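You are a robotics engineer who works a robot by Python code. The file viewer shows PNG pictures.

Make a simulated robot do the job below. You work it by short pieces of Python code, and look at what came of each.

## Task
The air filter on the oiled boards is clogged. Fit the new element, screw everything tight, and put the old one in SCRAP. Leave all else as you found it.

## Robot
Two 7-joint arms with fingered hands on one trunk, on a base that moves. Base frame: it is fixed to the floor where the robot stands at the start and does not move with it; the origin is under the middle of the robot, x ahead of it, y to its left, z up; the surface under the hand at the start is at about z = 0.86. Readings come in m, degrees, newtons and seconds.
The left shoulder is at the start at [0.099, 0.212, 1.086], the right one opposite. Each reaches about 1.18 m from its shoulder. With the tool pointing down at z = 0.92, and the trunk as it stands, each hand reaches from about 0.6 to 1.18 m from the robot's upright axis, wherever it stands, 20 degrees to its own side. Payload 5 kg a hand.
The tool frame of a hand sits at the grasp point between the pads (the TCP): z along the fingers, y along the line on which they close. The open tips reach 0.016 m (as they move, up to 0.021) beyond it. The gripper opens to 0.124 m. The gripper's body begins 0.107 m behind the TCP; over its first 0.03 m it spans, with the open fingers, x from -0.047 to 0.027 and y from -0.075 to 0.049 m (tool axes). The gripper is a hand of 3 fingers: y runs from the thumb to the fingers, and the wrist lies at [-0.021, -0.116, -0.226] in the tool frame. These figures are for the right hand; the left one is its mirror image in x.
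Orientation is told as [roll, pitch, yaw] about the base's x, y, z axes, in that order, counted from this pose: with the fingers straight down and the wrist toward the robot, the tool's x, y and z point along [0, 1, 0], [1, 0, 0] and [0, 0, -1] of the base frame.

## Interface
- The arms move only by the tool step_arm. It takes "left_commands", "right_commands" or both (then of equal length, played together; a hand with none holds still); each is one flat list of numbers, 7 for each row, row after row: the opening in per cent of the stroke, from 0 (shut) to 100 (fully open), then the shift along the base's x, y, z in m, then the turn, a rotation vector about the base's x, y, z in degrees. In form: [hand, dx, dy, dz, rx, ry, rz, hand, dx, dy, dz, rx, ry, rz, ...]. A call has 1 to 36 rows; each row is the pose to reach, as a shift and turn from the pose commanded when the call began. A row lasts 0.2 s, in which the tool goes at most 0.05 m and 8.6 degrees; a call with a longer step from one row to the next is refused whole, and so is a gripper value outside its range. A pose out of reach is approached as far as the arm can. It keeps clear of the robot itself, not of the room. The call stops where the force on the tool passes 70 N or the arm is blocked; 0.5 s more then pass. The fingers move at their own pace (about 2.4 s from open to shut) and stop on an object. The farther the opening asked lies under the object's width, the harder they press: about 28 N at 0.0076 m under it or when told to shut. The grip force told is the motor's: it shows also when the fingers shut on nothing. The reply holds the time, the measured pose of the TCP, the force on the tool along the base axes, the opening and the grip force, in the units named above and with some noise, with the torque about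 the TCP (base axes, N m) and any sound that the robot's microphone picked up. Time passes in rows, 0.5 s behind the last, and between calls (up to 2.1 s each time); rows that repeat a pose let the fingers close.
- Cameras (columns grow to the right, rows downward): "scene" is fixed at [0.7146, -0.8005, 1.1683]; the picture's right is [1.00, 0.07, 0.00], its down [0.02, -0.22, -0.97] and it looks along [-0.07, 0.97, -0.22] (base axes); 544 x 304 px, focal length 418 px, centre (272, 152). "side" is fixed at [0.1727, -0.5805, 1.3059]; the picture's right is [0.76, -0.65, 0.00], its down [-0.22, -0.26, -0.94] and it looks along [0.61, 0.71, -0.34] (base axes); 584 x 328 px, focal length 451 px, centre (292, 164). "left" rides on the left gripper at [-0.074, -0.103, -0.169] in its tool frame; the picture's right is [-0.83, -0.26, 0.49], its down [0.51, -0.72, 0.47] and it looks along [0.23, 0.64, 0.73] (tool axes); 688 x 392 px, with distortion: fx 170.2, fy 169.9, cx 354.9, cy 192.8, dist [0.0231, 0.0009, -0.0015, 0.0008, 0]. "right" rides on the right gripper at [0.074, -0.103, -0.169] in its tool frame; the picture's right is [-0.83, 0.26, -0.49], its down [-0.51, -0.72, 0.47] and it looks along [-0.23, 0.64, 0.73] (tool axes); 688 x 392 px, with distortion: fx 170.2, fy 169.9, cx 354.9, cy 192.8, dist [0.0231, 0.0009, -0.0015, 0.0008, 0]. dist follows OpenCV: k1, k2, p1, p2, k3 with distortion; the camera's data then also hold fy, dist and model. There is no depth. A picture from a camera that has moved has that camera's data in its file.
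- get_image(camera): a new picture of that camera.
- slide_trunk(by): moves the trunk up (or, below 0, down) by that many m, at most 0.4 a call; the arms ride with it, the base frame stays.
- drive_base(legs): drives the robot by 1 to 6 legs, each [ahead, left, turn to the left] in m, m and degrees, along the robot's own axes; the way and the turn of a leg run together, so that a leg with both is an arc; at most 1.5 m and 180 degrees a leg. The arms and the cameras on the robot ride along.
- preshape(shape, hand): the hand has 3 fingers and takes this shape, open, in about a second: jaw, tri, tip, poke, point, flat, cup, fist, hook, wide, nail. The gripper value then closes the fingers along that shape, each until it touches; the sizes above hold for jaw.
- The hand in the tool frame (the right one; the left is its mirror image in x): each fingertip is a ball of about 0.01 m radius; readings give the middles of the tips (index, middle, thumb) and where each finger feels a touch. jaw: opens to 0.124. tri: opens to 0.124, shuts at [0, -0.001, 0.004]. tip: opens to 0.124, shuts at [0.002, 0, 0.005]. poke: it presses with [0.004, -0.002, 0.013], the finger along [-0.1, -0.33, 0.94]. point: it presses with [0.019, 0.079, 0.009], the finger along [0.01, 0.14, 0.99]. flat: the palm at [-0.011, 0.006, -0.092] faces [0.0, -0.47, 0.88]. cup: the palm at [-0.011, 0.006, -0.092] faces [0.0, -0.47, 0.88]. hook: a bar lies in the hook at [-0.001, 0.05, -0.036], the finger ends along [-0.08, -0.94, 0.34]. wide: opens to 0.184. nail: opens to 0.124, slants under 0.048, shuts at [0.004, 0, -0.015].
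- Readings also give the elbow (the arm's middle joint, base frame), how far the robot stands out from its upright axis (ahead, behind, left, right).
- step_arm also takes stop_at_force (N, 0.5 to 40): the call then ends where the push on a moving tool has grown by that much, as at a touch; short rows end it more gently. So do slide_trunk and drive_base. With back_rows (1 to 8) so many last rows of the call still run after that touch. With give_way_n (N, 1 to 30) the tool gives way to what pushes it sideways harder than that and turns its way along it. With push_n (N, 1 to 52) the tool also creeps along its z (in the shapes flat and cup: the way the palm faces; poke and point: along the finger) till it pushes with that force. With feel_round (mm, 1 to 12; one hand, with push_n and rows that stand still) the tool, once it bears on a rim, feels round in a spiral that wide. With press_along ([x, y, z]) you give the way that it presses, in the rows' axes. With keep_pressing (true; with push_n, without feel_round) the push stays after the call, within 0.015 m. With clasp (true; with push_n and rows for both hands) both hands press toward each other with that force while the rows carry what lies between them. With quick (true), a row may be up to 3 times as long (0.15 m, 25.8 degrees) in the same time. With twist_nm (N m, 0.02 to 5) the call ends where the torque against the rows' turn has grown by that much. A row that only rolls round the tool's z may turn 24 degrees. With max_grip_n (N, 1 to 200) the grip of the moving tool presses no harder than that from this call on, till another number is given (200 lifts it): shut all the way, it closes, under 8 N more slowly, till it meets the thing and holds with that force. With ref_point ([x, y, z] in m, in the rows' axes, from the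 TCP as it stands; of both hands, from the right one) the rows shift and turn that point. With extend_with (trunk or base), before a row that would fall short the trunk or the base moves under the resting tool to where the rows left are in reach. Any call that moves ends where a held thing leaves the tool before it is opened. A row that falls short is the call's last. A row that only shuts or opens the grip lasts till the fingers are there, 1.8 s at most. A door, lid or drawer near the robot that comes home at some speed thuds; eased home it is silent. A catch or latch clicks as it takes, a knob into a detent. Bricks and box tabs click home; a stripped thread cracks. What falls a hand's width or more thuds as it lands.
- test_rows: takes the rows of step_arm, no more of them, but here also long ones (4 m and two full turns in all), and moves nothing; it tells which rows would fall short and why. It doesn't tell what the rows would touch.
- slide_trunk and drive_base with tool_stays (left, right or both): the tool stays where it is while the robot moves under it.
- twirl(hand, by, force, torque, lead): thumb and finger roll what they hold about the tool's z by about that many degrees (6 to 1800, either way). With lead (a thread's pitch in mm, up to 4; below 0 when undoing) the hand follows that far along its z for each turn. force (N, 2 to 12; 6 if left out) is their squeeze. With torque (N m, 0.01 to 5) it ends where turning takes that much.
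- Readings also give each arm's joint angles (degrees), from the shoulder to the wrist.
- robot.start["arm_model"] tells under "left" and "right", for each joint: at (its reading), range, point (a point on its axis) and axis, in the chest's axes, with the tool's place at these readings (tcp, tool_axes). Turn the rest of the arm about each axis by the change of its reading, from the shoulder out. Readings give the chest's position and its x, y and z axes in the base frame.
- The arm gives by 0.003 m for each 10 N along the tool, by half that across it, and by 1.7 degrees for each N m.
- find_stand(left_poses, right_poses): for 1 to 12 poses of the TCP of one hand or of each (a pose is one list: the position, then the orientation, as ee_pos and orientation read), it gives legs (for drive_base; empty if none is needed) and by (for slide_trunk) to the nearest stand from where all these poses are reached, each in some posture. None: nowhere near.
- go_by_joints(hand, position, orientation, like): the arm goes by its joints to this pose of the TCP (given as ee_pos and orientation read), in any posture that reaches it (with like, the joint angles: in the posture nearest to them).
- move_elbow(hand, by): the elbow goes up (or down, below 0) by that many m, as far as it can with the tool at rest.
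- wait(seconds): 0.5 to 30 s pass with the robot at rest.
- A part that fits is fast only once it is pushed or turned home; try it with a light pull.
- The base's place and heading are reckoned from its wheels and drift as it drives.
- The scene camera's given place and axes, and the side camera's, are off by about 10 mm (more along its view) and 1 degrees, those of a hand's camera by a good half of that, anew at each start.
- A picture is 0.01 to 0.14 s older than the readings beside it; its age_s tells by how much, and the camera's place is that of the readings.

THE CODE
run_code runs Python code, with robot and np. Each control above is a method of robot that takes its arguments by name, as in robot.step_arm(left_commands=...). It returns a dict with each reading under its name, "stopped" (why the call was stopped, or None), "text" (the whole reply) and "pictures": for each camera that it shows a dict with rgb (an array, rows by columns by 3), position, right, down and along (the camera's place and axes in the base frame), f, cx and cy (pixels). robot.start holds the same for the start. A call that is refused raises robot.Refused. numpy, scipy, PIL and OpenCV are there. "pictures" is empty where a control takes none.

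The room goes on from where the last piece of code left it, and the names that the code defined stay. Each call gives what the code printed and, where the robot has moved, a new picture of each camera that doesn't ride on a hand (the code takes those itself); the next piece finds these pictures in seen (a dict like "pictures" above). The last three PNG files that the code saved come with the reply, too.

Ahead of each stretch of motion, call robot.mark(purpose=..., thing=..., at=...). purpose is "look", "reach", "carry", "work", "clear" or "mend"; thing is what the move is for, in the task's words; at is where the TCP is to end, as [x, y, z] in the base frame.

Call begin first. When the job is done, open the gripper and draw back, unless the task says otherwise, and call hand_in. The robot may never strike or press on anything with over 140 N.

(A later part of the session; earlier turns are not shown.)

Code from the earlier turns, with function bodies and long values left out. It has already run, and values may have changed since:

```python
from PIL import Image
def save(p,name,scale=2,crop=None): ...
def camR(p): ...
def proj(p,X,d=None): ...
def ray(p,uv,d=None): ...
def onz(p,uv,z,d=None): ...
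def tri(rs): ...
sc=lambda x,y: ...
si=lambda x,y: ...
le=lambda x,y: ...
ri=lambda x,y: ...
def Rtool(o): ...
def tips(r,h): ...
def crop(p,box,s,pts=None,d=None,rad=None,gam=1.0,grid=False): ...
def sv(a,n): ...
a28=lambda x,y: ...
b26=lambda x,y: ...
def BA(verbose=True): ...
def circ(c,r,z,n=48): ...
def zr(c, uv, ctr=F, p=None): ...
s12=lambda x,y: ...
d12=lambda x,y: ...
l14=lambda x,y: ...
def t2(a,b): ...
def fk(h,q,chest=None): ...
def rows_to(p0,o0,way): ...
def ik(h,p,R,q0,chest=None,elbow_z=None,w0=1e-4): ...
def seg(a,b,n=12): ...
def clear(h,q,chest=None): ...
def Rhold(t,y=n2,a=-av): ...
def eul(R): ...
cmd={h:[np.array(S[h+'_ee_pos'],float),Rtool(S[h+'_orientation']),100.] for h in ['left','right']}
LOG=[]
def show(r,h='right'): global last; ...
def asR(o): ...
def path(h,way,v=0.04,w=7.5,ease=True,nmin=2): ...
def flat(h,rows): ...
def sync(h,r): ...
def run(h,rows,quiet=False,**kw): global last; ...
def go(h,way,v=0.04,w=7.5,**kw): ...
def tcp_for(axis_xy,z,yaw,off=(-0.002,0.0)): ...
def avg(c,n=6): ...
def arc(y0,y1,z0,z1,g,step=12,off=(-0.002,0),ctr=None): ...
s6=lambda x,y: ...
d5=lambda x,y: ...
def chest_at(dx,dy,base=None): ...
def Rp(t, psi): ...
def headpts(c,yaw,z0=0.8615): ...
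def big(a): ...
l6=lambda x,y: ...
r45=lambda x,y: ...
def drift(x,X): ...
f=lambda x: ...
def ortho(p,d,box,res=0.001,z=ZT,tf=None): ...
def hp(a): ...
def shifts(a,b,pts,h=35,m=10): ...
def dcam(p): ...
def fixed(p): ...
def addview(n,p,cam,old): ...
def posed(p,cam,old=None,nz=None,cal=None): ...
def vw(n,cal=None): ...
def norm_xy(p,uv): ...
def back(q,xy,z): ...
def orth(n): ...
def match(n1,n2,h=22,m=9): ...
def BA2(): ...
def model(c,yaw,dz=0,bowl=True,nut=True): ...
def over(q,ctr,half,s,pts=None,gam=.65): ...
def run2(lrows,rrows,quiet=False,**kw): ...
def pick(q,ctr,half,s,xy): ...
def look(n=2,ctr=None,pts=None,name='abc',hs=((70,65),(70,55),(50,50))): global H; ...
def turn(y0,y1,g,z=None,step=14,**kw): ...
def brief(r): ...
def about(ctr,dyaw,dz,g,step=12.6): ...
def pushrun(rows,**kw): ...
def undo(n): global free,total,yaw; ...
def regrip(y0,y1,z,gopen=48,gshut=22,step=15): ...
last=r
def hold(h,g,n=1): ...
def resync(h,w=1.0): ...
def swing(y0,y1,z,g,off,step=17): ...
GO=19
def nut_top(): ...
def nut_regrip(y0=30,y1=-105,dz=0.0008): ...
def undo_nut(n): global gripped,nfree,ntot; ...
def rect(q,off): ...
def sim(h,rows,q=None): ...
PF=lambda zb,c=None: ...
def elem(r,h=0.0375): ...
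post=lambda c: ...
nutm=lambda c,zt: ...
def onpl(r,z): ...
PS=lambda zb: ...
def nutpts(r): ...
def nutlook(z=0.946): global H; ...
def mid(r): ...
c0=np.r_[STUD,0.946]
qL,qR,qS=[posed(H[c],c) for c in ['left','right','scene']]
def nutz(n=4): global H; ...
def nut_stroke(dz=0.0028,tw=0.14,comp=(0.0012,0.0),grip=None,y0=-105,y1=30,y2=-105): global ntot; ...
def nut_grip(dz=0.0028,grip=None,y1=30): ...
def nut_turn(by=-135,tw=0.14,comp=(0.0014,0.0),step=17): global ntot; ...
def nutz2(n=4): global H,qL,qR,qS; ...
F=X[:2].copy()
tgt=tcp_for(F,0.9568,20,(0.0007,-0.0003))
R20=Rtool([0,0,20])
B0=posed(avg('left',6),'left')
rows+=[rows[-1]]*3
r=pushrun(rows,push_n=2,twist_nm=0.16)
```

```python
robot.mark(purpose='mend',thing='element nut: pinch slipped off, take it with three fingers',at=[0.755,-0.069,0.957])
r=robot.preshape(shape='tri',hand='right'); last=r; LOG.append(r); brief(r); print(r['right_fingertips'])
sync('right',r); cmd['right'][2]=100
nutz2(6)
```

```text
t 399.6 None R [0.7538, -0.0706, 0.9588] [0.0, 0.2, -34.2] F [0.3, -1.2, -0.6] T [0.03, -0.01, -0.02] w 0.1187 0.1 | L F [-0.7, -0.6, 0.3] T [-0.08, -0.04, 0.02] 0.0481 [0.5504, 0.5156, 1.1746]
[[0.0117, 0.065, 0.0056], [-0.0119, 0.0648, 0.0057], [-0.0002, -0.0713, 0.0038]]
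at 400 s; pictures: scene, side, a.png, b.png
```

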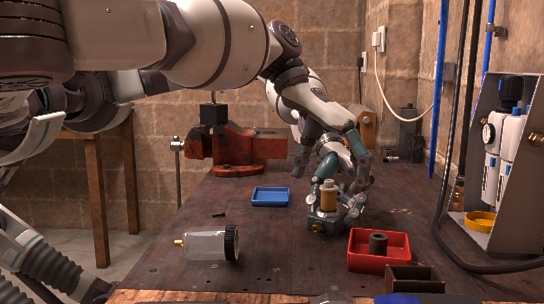

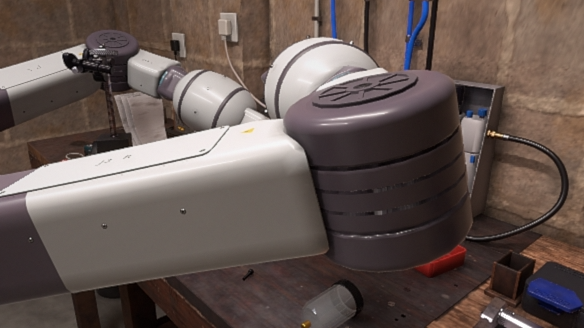

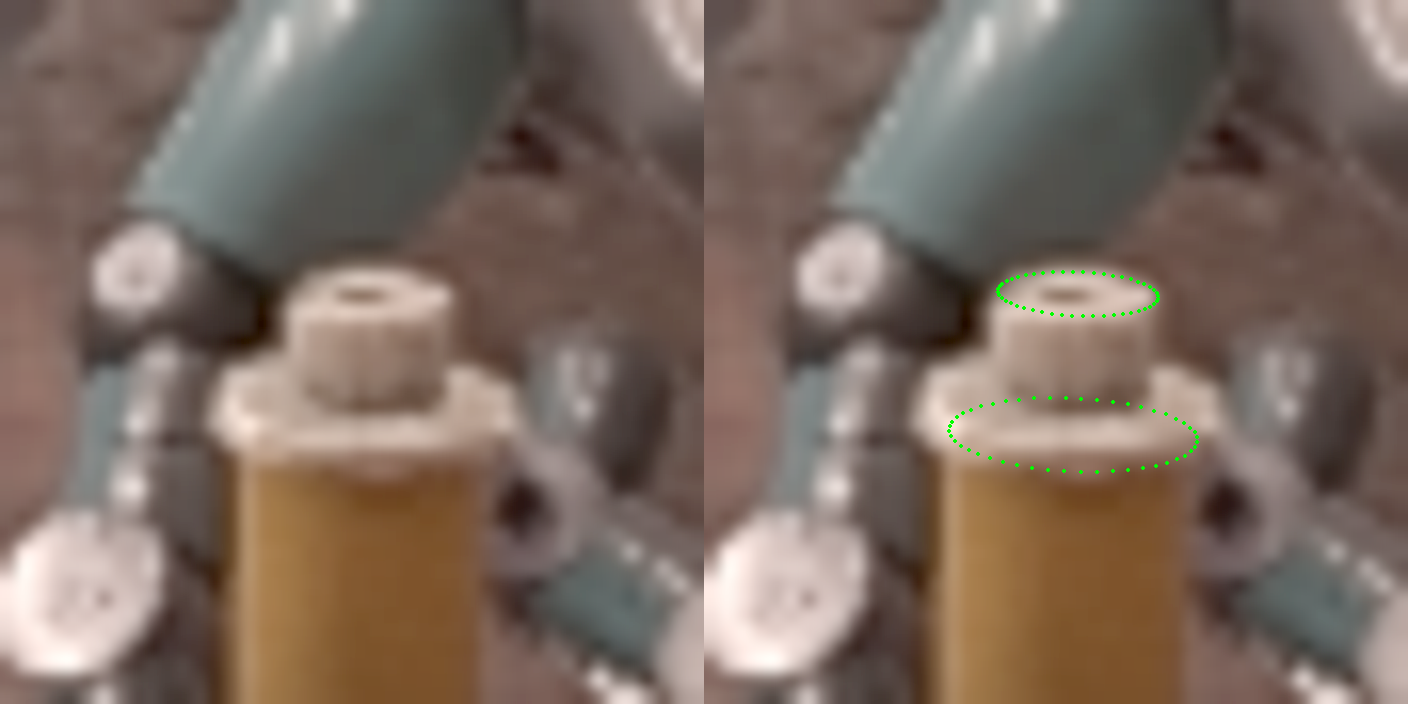

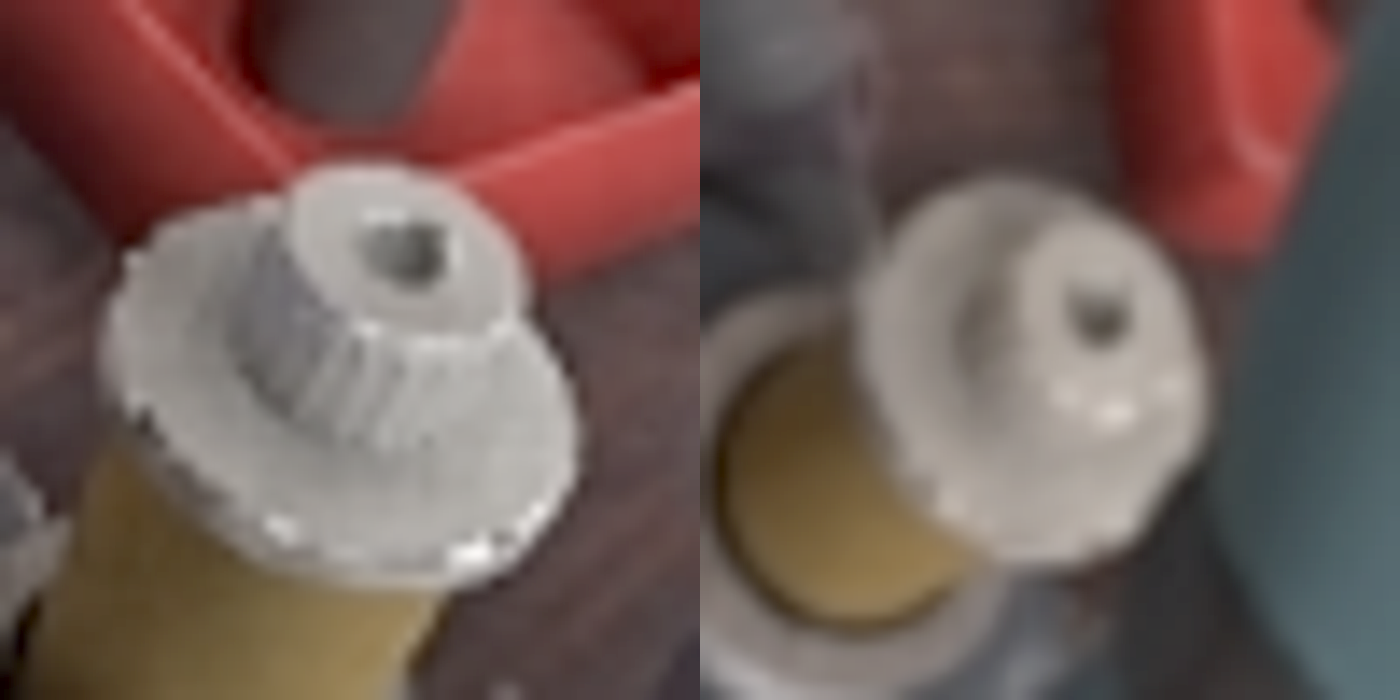

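```python
X,e=tri([pick(qL,c0,(25,25),14,(403,252)),pick(qR,c0,(25,25),14,(398,315)),pick(qS,c0,(22,22),16,(365,295))]); print(X,e)
F=X[:2].copy()
robot.mark(purpose='work',thing='element nut: tighten it',at=[0.754,-0.069,0.957])
tgt=tcp_for(F,0.9568,-20,(0.0,0.001)); Rm=Rtool([0,0,-20])
rows=path('right',[(24,tgt,Rm)],v=0.002,w=3.5,nmin=5)
rows=[(24,p,R) for g,p,R in rows]+[(24,tgt,Rm)]*2+[(0,tgt,Rm)]
r=run('right',rows,quiet=True,max_grip_n=22); brief(r); print(r.get('right_touch'),r['right_fingertips'])
def rd(n=8):
    rs=[robot.get_image(camera='side') for i in range(n)]
    out={k:np.mean([x[k] for x in rs],0).round(3) for k in ['right_ft_force','right_torque','left_ft_force','left_torque']}
    print(out, rs[-1].get('right_touch'), rs[-1]['right_grasp_force'], rs[-1]['clock']); return out
rd(); nutz2(4)
```

```text
[ 0.75499512 -0.0683795   0.95442238] [0.8, 0.8, 1.0]
t 402.9 None R [0.755, -0.0653, 0.9575] [0.1, -0.1, -19.8] F [0.9, 2.9, 0.0] T [0.08, -0.16, 0.02] w 0.0091 21.9 | L F [-0.5, -2.1, 0.9] T [0.0, 0.02, -0.01] 0.0481 [0.5504, 0.5169, 1.1748]
[[0.0083, 0.0122, 0.0166], [-0.0089, 0.0098, 0.0032], [-0.0027, -0.0071, 0.0037]] [[0.0124, 0.0092, 0.0053], [-0.013, 0.0158, 0.0025], [-0.0001, -0.0146, 0.0026]]
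Traceback (most recent call last):
  File "code85", line 13, in <module>
    rd(); nutz2(4)
    ~~^^
  File "code85", line 11, in rd
    out={k:np.mean([x[k] for x in rs],0).round(3) for k in ['right_ft_force','right_torque','left_ft_force','left_torque']}
                    ~^^^
KeyError: 'right_ft_force'
at 403 s; pictures: scene, side
```

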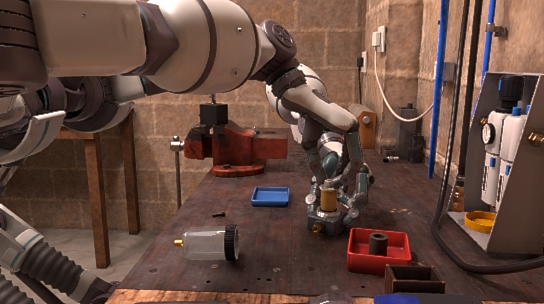

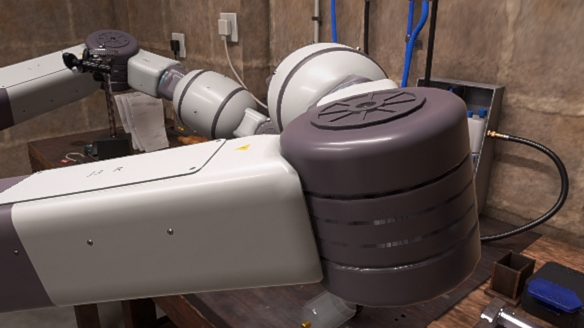

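```python
nutz2(6); B0=qL; print(robot.get_image(camera='side').keys())
```

```text
dict_keys(['stopped', 'text', 'taken', 'pictures'])
at 403 s; pictures: a.png, b.png
```

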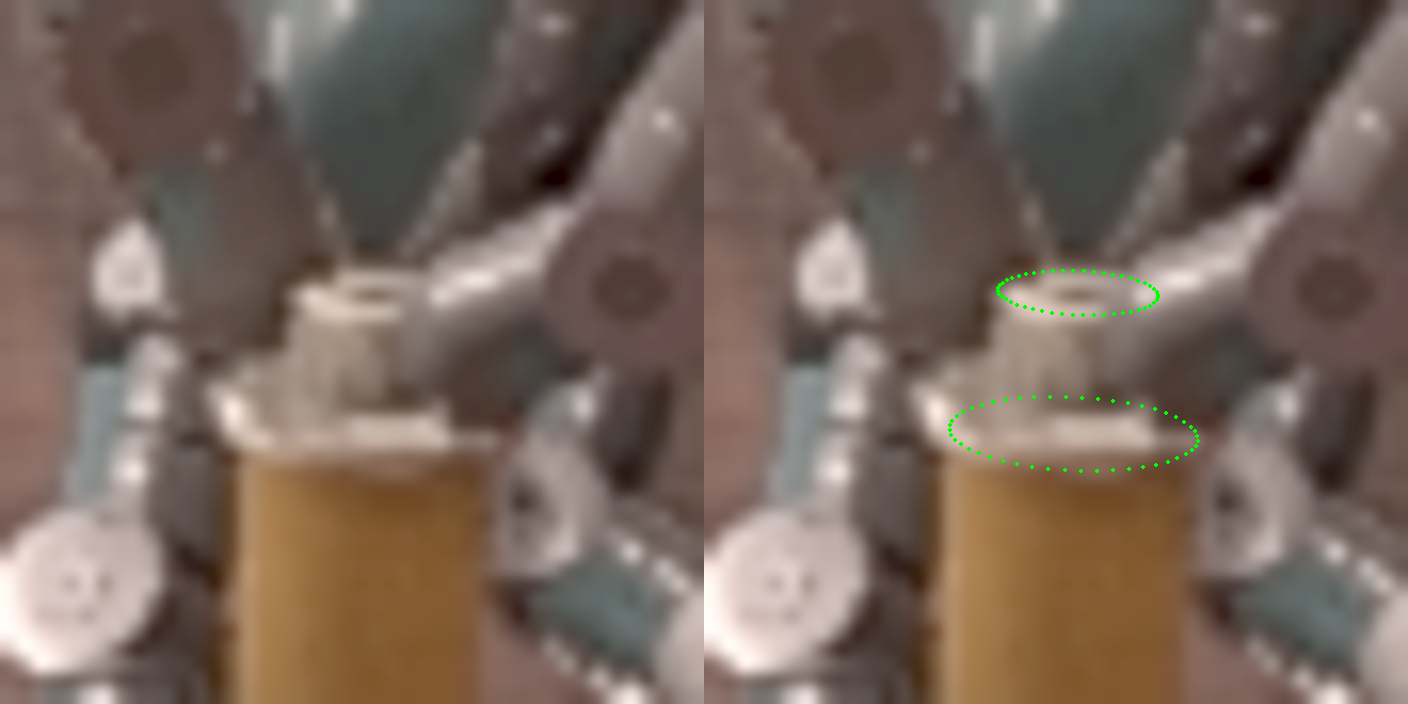

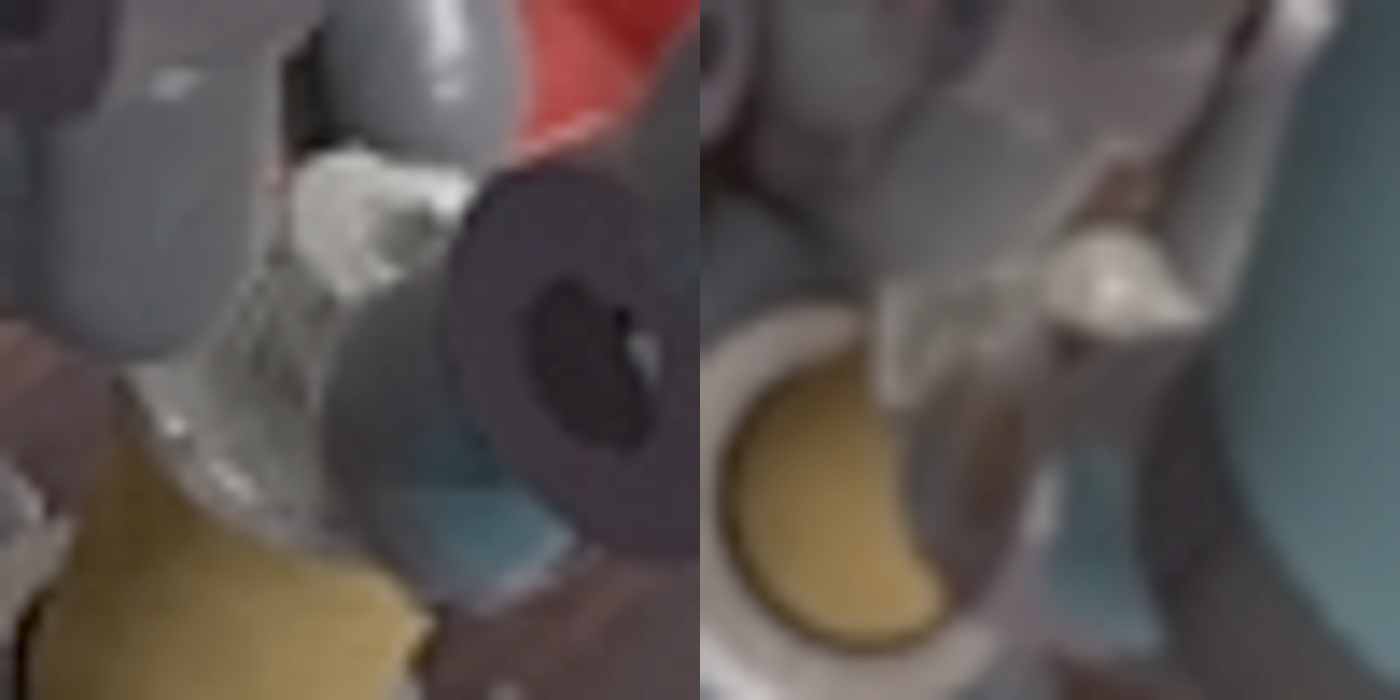

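```python
resync('right')
rows=about(F,-45,0,0,step=4.5); 
r=run('right',rows,quiet=True,twist_nm=0.18); brief(r); print(r.get('right_touch'),r['right_fingertips'])
def taxis(r):
    out=[]
    for h in ['right','left']:
        d=np.array(r[h+'_ee_pos'][:2])-F; f=r[h+'_ft_force']; out.append(round(r[h+'_torque'][2]+d[0]*f[1]-d[1]*f[0],3))
    return out
print(taxis(r)); nutz2(4)
```

```text
t 405.8 None R [0.7599, -0.0684, 0.9585] [0.0, 0.0, -64.7] F [7.1, 1.3, 3.4] T [0.0, -0.03, 0.06] w 0.0065 21.6 | L F [-2.9, -2.7, 4.5] T [-0.03, -0.1, -0.06] 0.0481 [0.5494, 0.5162, 1.1763]
[None, [-0.0114, 0.0112, 0.0035], None] [[0.0115, 0.0007, 0.0041], [-0.012, 0.018, 0.0042], [0.0015, -0.0113, 0.0025]]
[np.float64(0.067), np.float64(-0.049)]
at 406 s; pictures: scene, side, a.png, b.png
```

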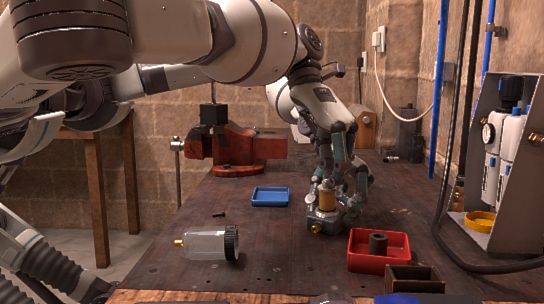

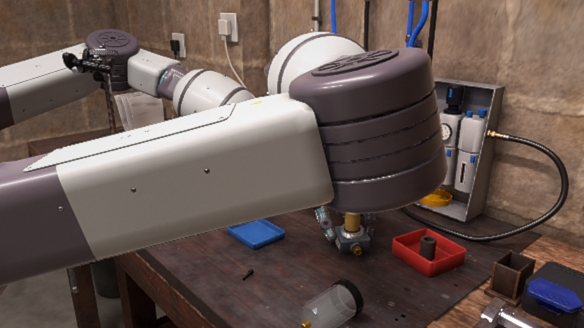

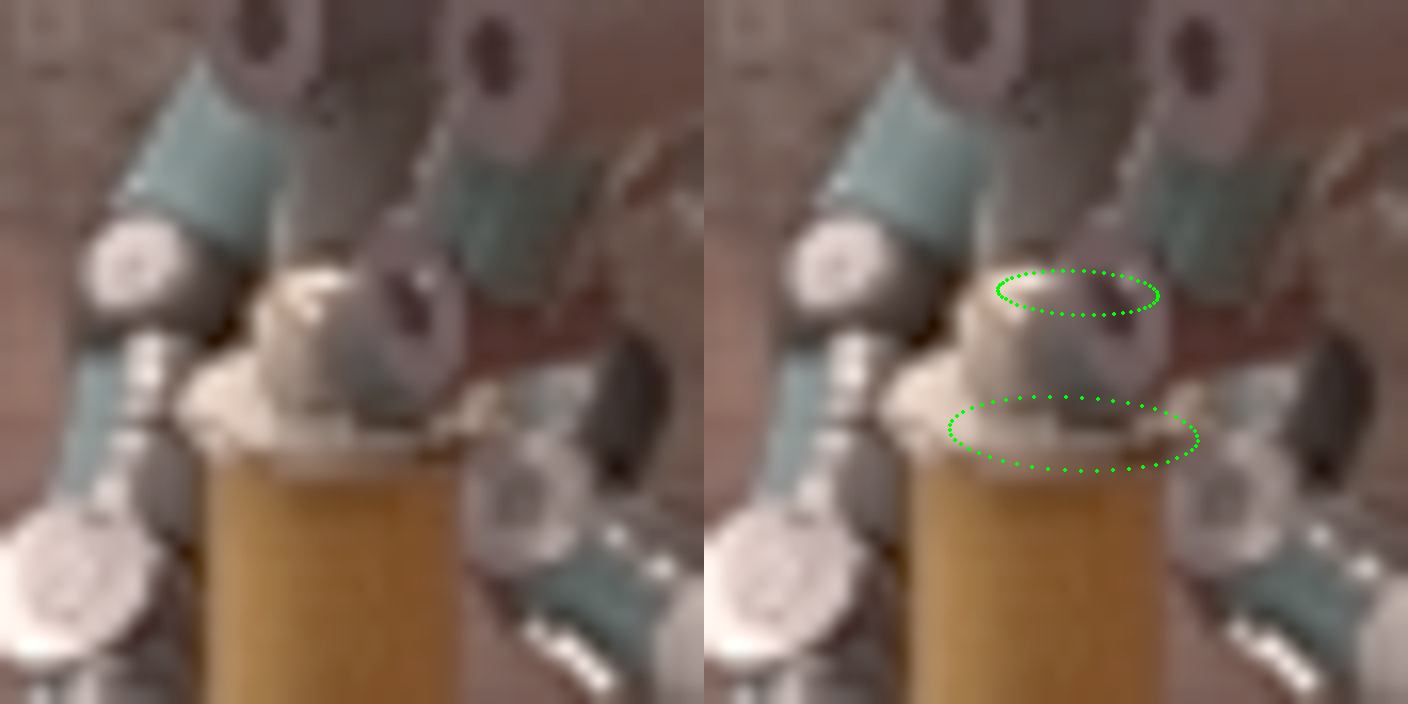

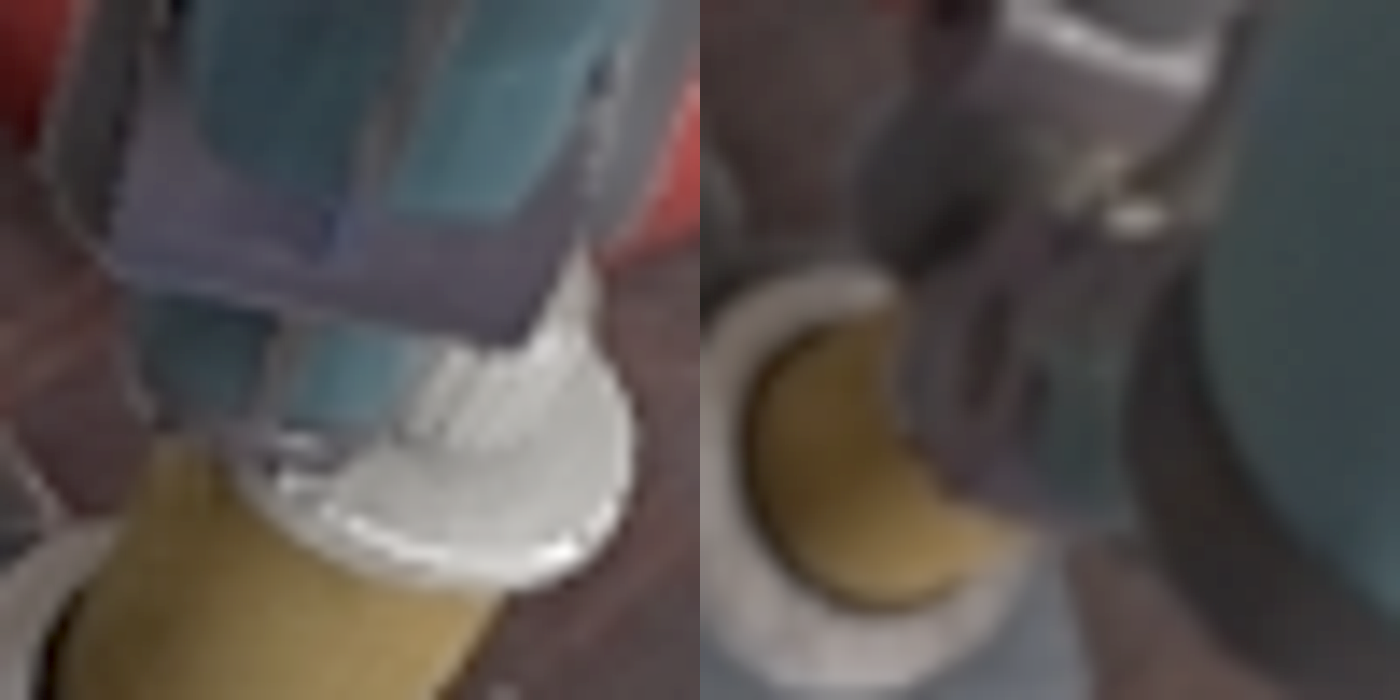

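```python
robot.mark(purpose='mend',thing='element nut: fingers slipped on the knob, take it by its flange',at=[0.755,-0.068,0.944])
sync('right',last)
G1=42
tgt=tcp_for(F,0.9445,-25,(0.0,-0.0005)); Rm=Rtool([0,0,-25])
rows=hold('right',G1)+path('right',[(G1,tgt,Rm)],v=0.004,w=7,nmin=5)
rows=[(G1,p,R) for g,p,R in rows]
r=run('right',rows,quiet=True); brief(r); print(r.get('right_touch'),r['right_fingertips'])
nutz2(5)
```

```text
t 410.1 None R [0.7524, -0.0682, 0.9431] [-0.1, 0.2, -25.0] F [0.6, 1.4, -0.2] T [0.0, -0.06, 0.02] w 0.0536 0.0 | L F [-1.8, -0.8, -0.3] T [-0.04, 0.03, 0.02] 0.0481 [0.5517, 0.5171, 1.178]
None [[0.0116, 0.0359, 0.0051], [-0.0118, 0.0349, 0.004], [0.0002, -0.0377, 0.0024]]
at 410 s; pictures: scene, side, a.png, b.png
```

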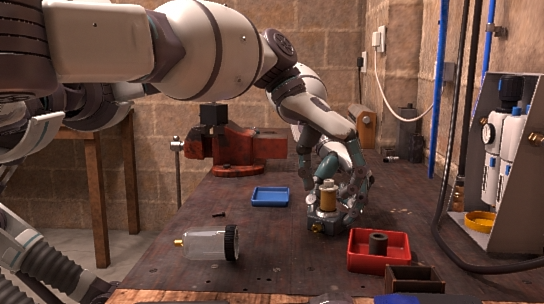

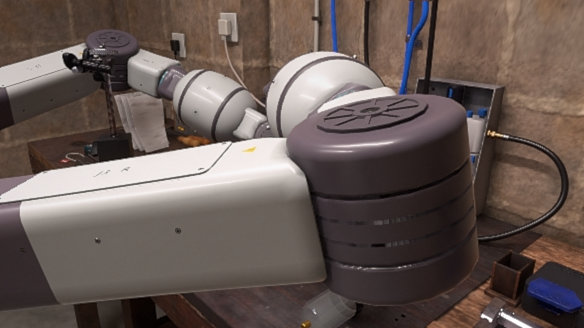

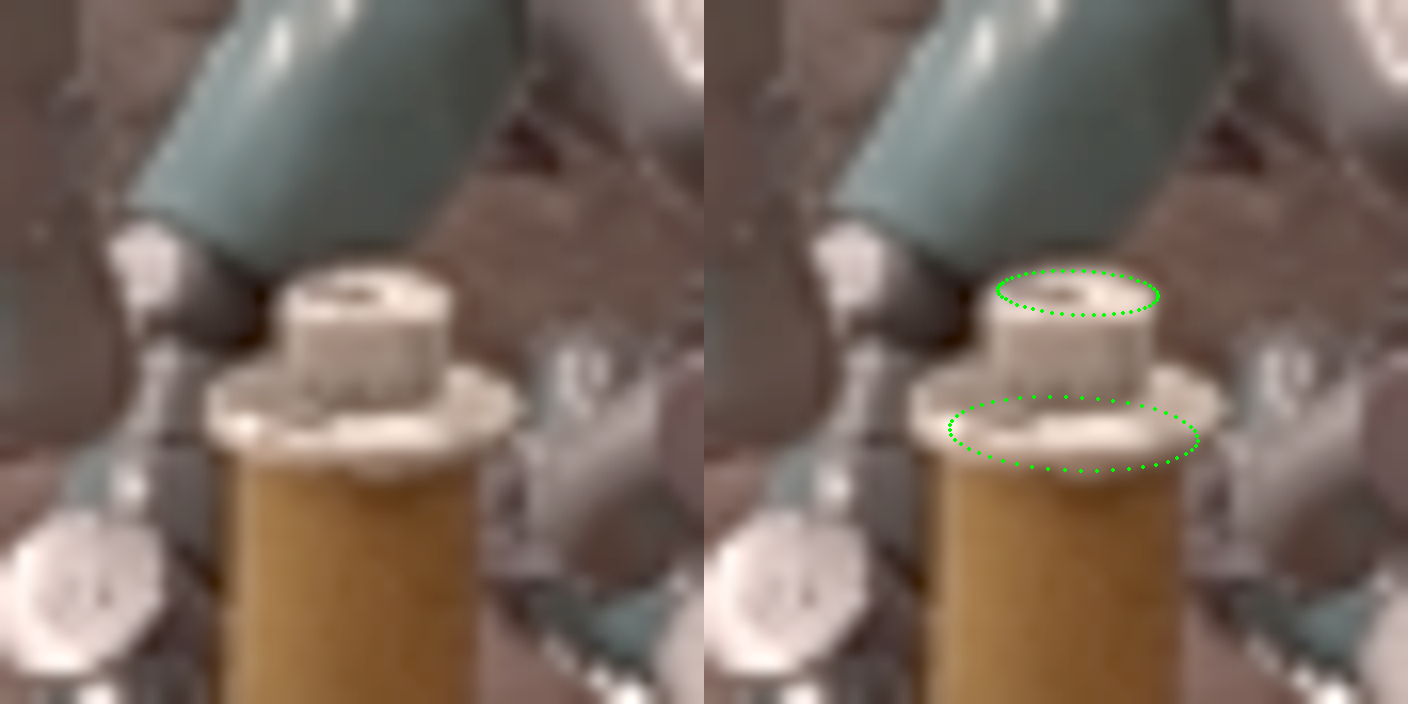

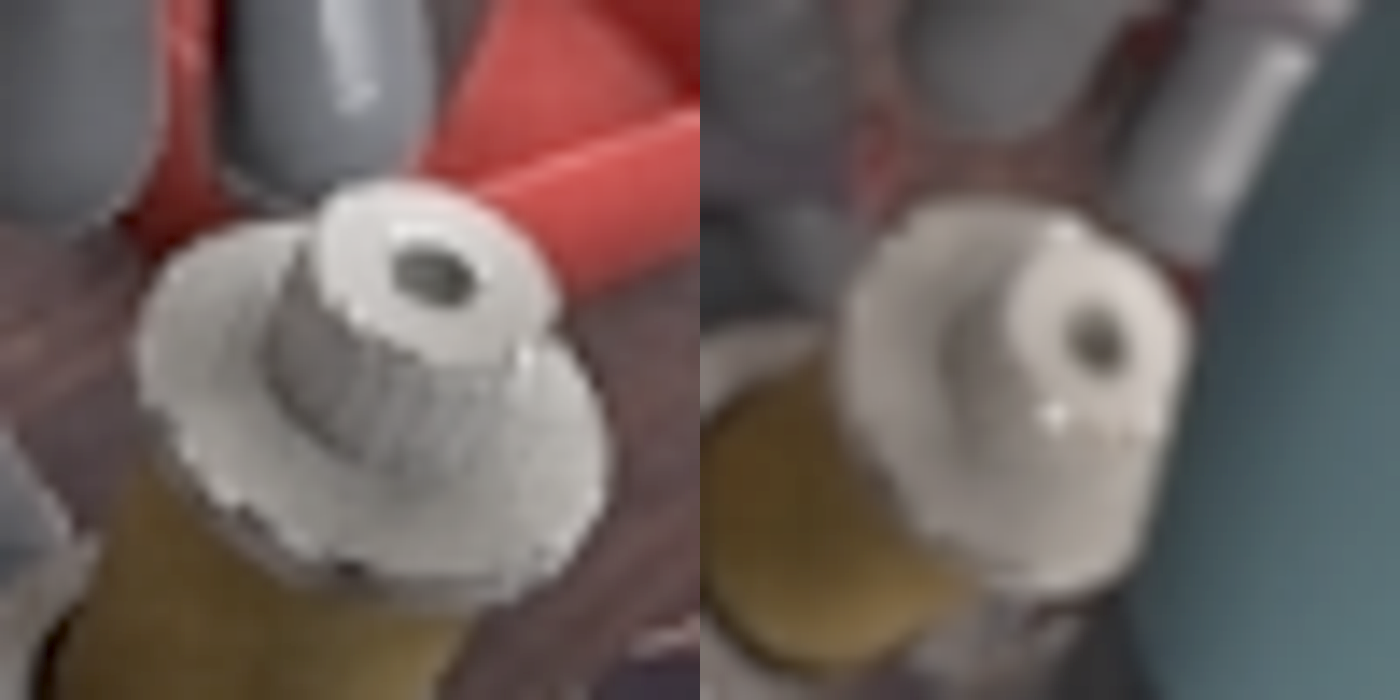

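```python
X,e=tri([pick(qL,c0,(25,25),14,(432,274)),pick(qR,c0,(25,25),14,(396,342)),pick(qS,c0,(22,22),16,(362,295))]); print(X,e)
F=X[:2].copy()
robot.mark(purpose='work',thing='element nut: tighten it by its flange',at=[0.753,-0.068,0.944])
r=run('right',hold('right',0),quiet=True,max_grip_n=14); brief(r); print(r.get('right_touch'),r['right_fingertips'])
nutz2(4)
```

```text
[ 0.75353177 -0.06828295  0.95417873] [1.3, 1.2, 0.3]
t 411.9 None R [0.7525, -0.0684, 0.9429] [-0.1, 0.2, -25.0] F [0.7, -1.0, 0.6] T [-0.03, -0.02, 0.04] w 0.0296 9.8 | L F [-0.6, -0.7, 0.1] T [0.0, 0.01, -0.01] 0.0481 [0.5517, 0.5171, 1.178]
[[0.0083, 0.0168, 0.0048], [-0.0075, 0.0168, 0.0053], [0.0011, -0.0157, 0.0028]] [[0.0123, 0.0231, 0.0055], [-0.0126, 0.0232, 0.0052], [0.0001, -0.0253, 0.0029]]
at 412 s; pictures: scene, side, a.png, b.png
```

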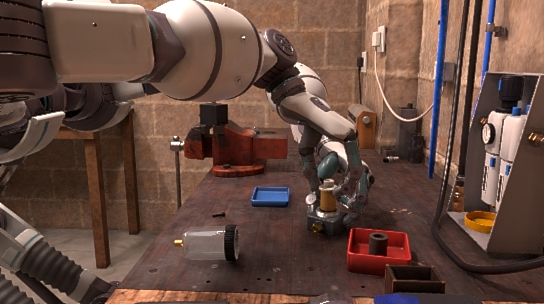

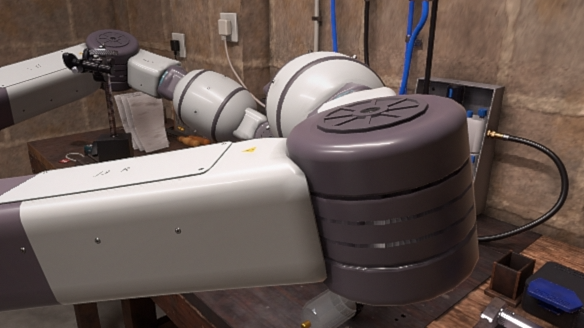

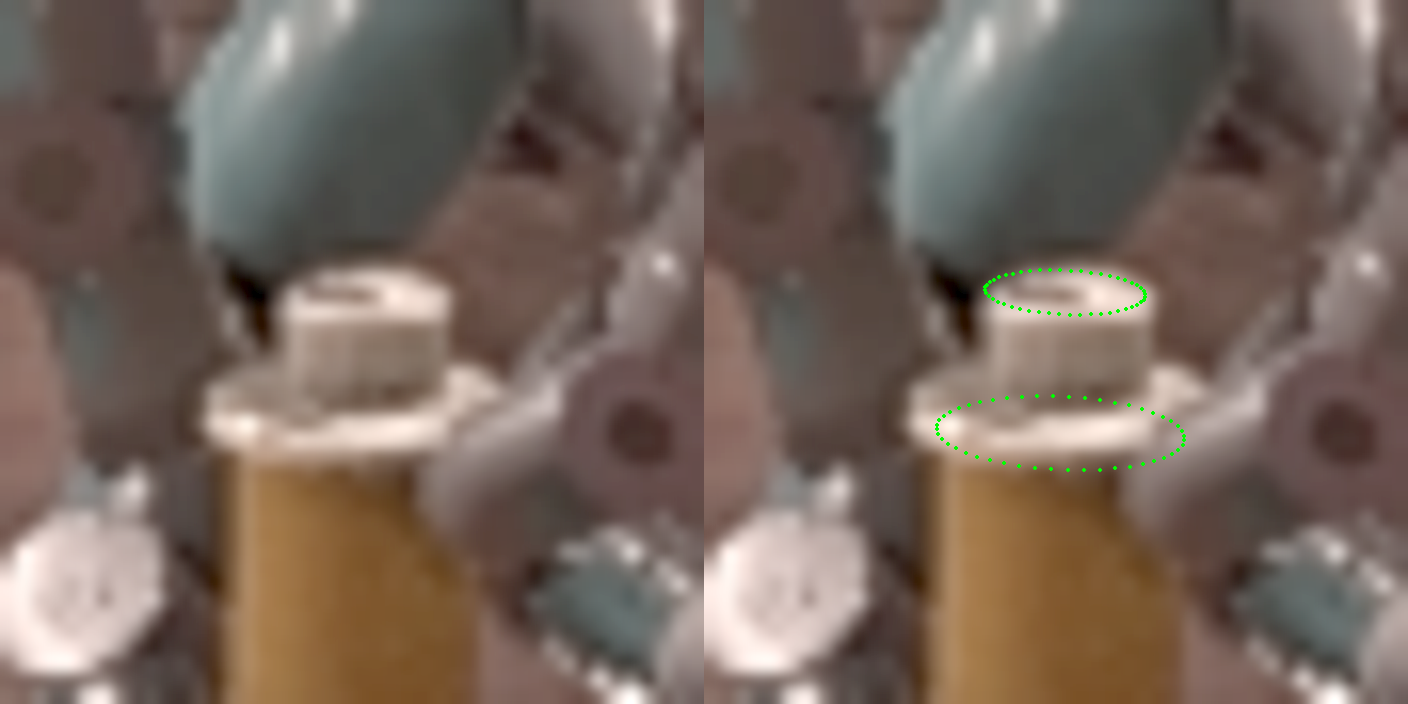

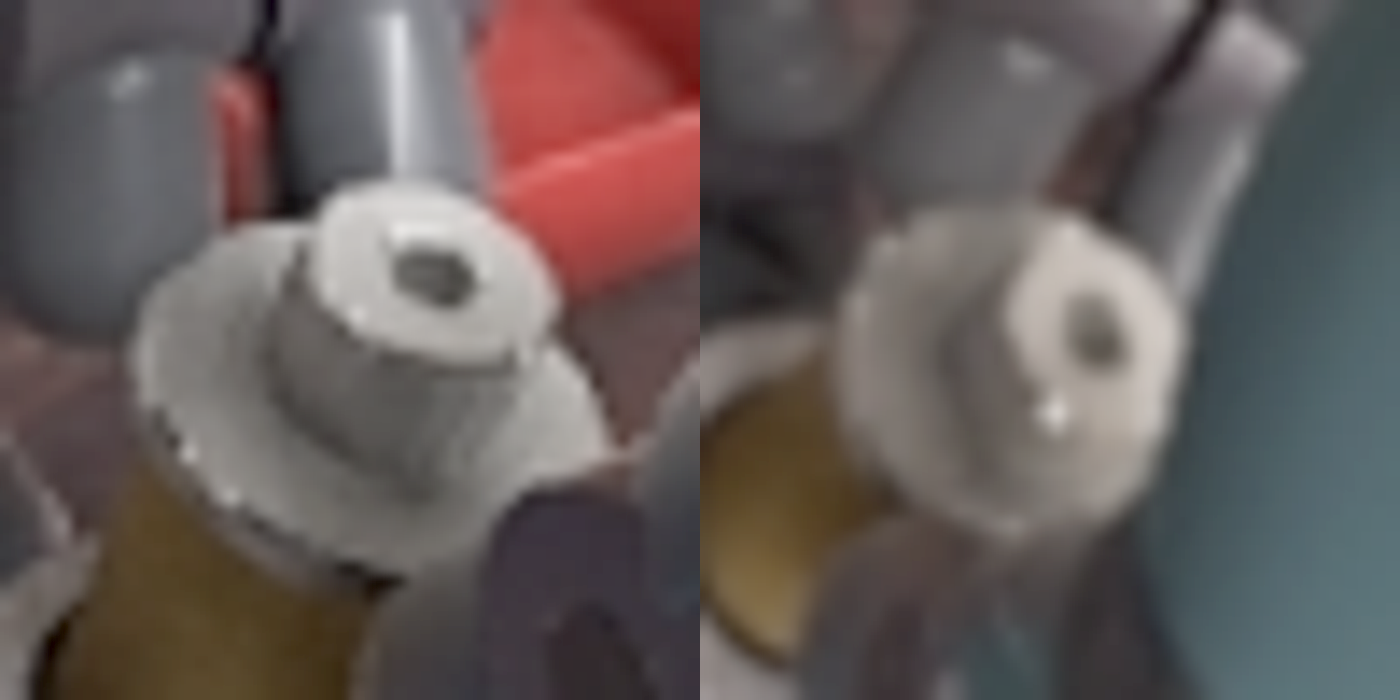

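```python
resync('right')
rows=about(F,-48,0,0,step=4)
r=run('right',rows,quiet=True,twist_nm=0.16); brief(r); print(r.get('right_touch'),r['right_fingertips'])
print(taxis(r)); nutz2(4)
```

```text
t 413.8 stopped in row 5 (right hand): the torque grew by the amount asked; the commanded pose is now the measured one R [0.753, -0.0672, 0.9416] [-0.1, -0.1, -42.6] F [0.6, 1.4, -0.3] T [0.02, -0.01, 0.09] w 0.0295 13.8 | L F [-0.2, -0.6, 0.2] T [0.0, 0.02, -0.12] 0.0481 [0.5497, 0.5163, 1.1729]
    {'stopped in row 5 (right hand)': 'the torque grew by the amount asked; the commanded pose is now the measured one'}
[[0.0078, 0.0157, 0.0041], [-0.0095, 0.0163, 0.0042], [-0.0013, -0.0153, 0.0033]] [[0.0128, 0.0217, 0.0034], [-0.0125, 0.0238, 0.0033], [-0.0011, -0.0235, 0.0028]]
[np.float64(0.089), np.float64(-0.122)]
at 414 s; pictures: scene, side, a.png, b.png
```

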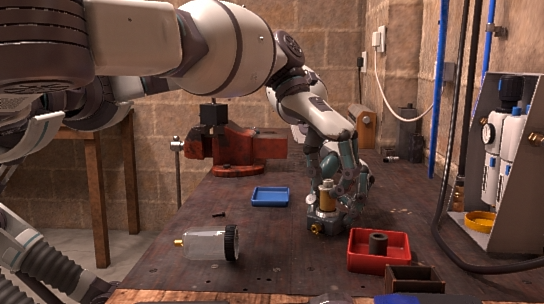

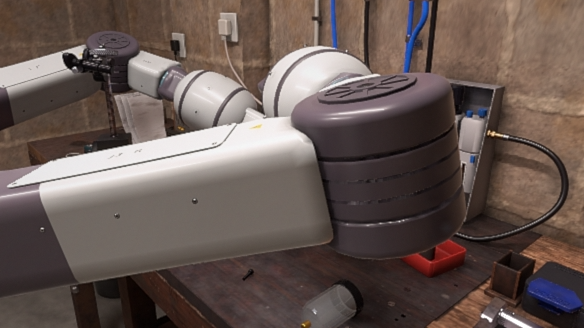

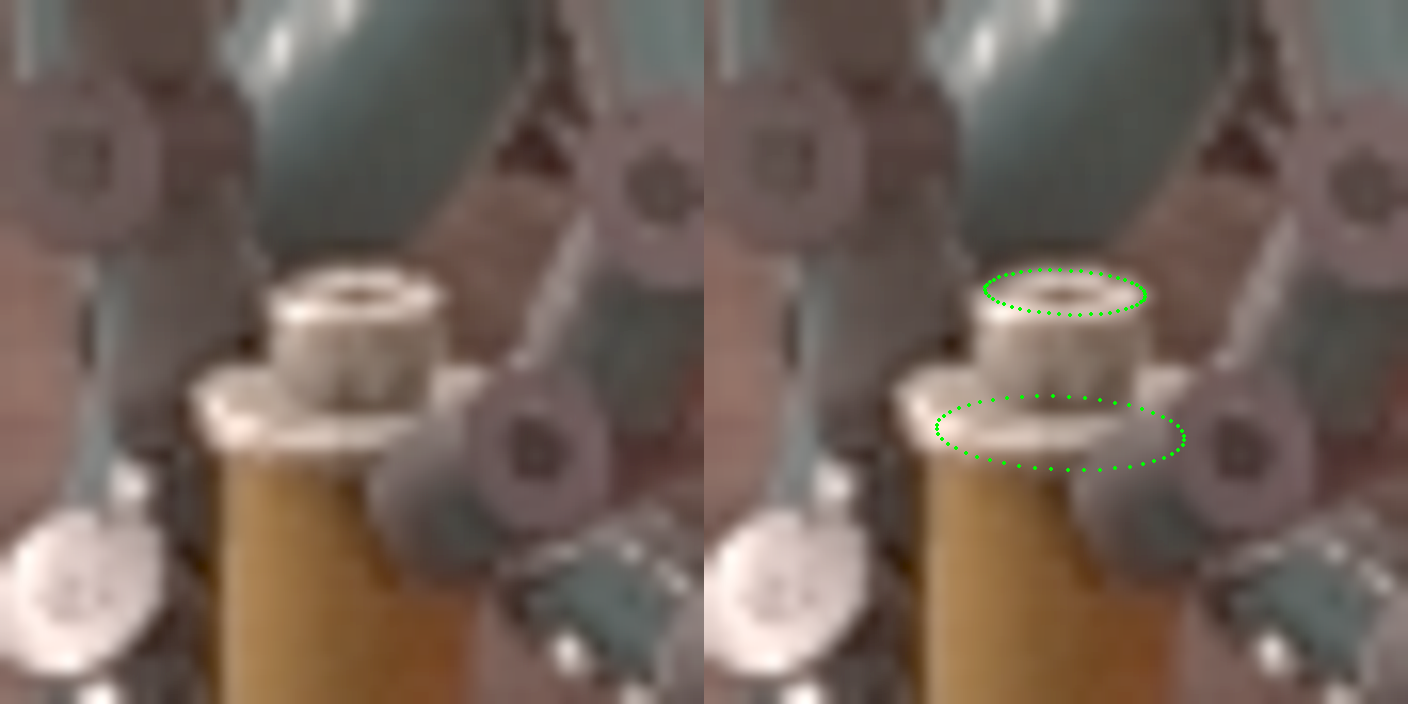

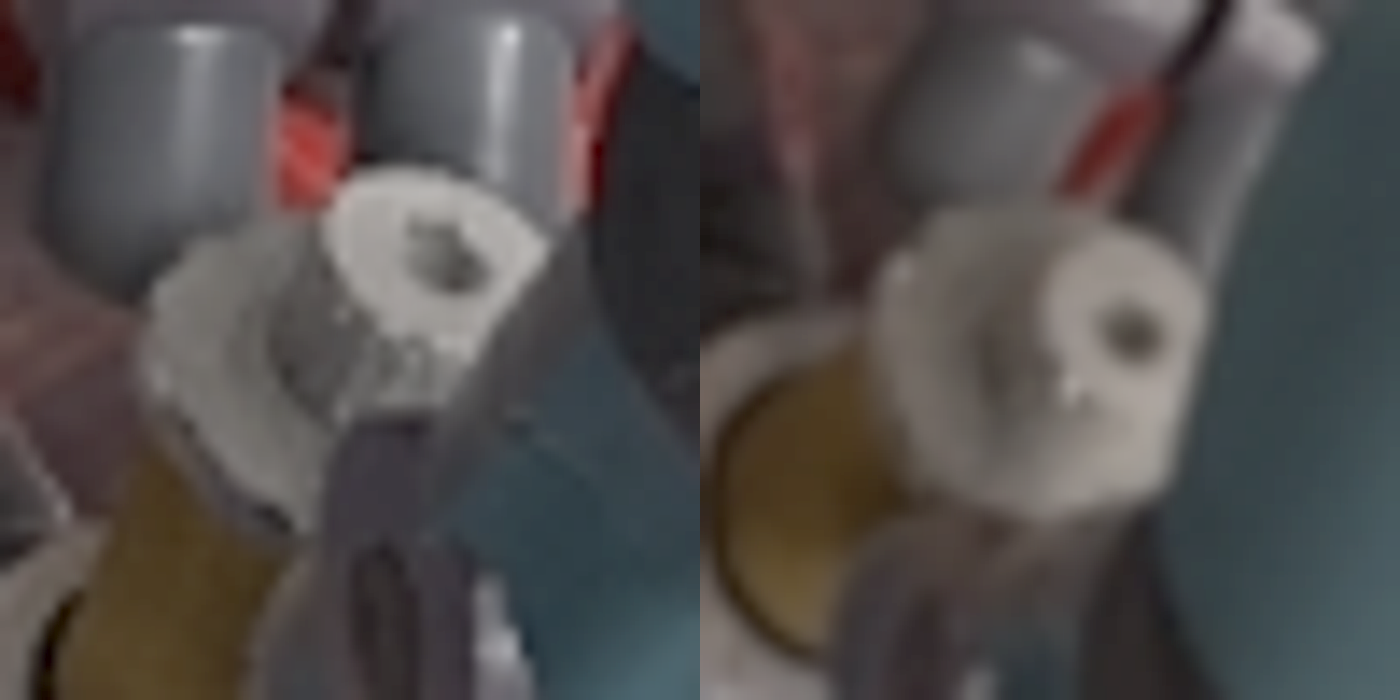

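```python
import linecache
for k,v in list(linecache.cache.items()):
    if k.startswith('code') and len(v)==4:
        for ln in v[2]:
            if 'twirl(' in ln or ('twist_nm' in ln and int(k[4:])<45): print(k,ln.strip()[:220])
for r_ in LOG:
    if r_['clock']==204.6: print(r_['text'][:300], r_['text'][-300:])
S=avg('scene',8); SD=avg('side',8); Rr=avg('right',6)
qS,qD,qR=posed(S,'scene'),posed(SD,'side'),posed(Rr,'right')
cb=np.array([0.56,-0.175,0.887])
sv(over(qS,cb,(50,32),14),'a.png'); sv(np.array(Image.fromarray(Rr['rgb']).resize((688*2,392*2),Image.LANCZOS)),'b.png')
```

```text
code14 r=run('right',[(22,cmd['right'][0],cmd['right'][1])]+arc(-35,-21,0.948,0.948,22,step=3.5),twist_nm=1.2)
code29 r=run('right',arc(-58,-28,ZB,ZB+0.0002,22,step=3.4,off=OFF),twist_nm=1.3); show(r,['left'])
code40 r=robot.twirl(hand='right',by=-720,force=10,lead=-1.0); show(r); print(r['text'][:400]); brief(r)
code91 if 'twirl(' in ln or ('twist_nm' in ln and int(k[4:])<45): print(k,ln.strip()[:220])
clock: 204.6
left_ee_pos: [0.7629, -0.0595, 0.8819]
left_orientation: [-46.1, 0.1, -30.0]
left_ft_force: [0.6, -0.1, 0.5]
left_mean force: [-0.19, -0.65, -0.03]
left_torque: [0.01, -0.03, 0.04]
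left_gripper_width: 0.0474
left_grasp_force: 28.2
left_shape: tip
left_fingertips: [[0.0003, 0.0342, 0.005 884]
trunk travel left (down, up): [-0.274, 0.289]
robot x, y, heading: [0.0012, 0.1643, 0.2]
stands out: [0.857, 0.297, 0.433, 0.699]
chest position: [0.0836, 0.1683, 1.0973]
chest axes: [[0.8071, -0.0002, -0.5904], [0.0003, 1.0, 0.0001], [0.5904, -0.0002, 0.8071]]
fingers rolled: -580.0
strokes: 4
at 414 s; pictures: a.png, b.png
```

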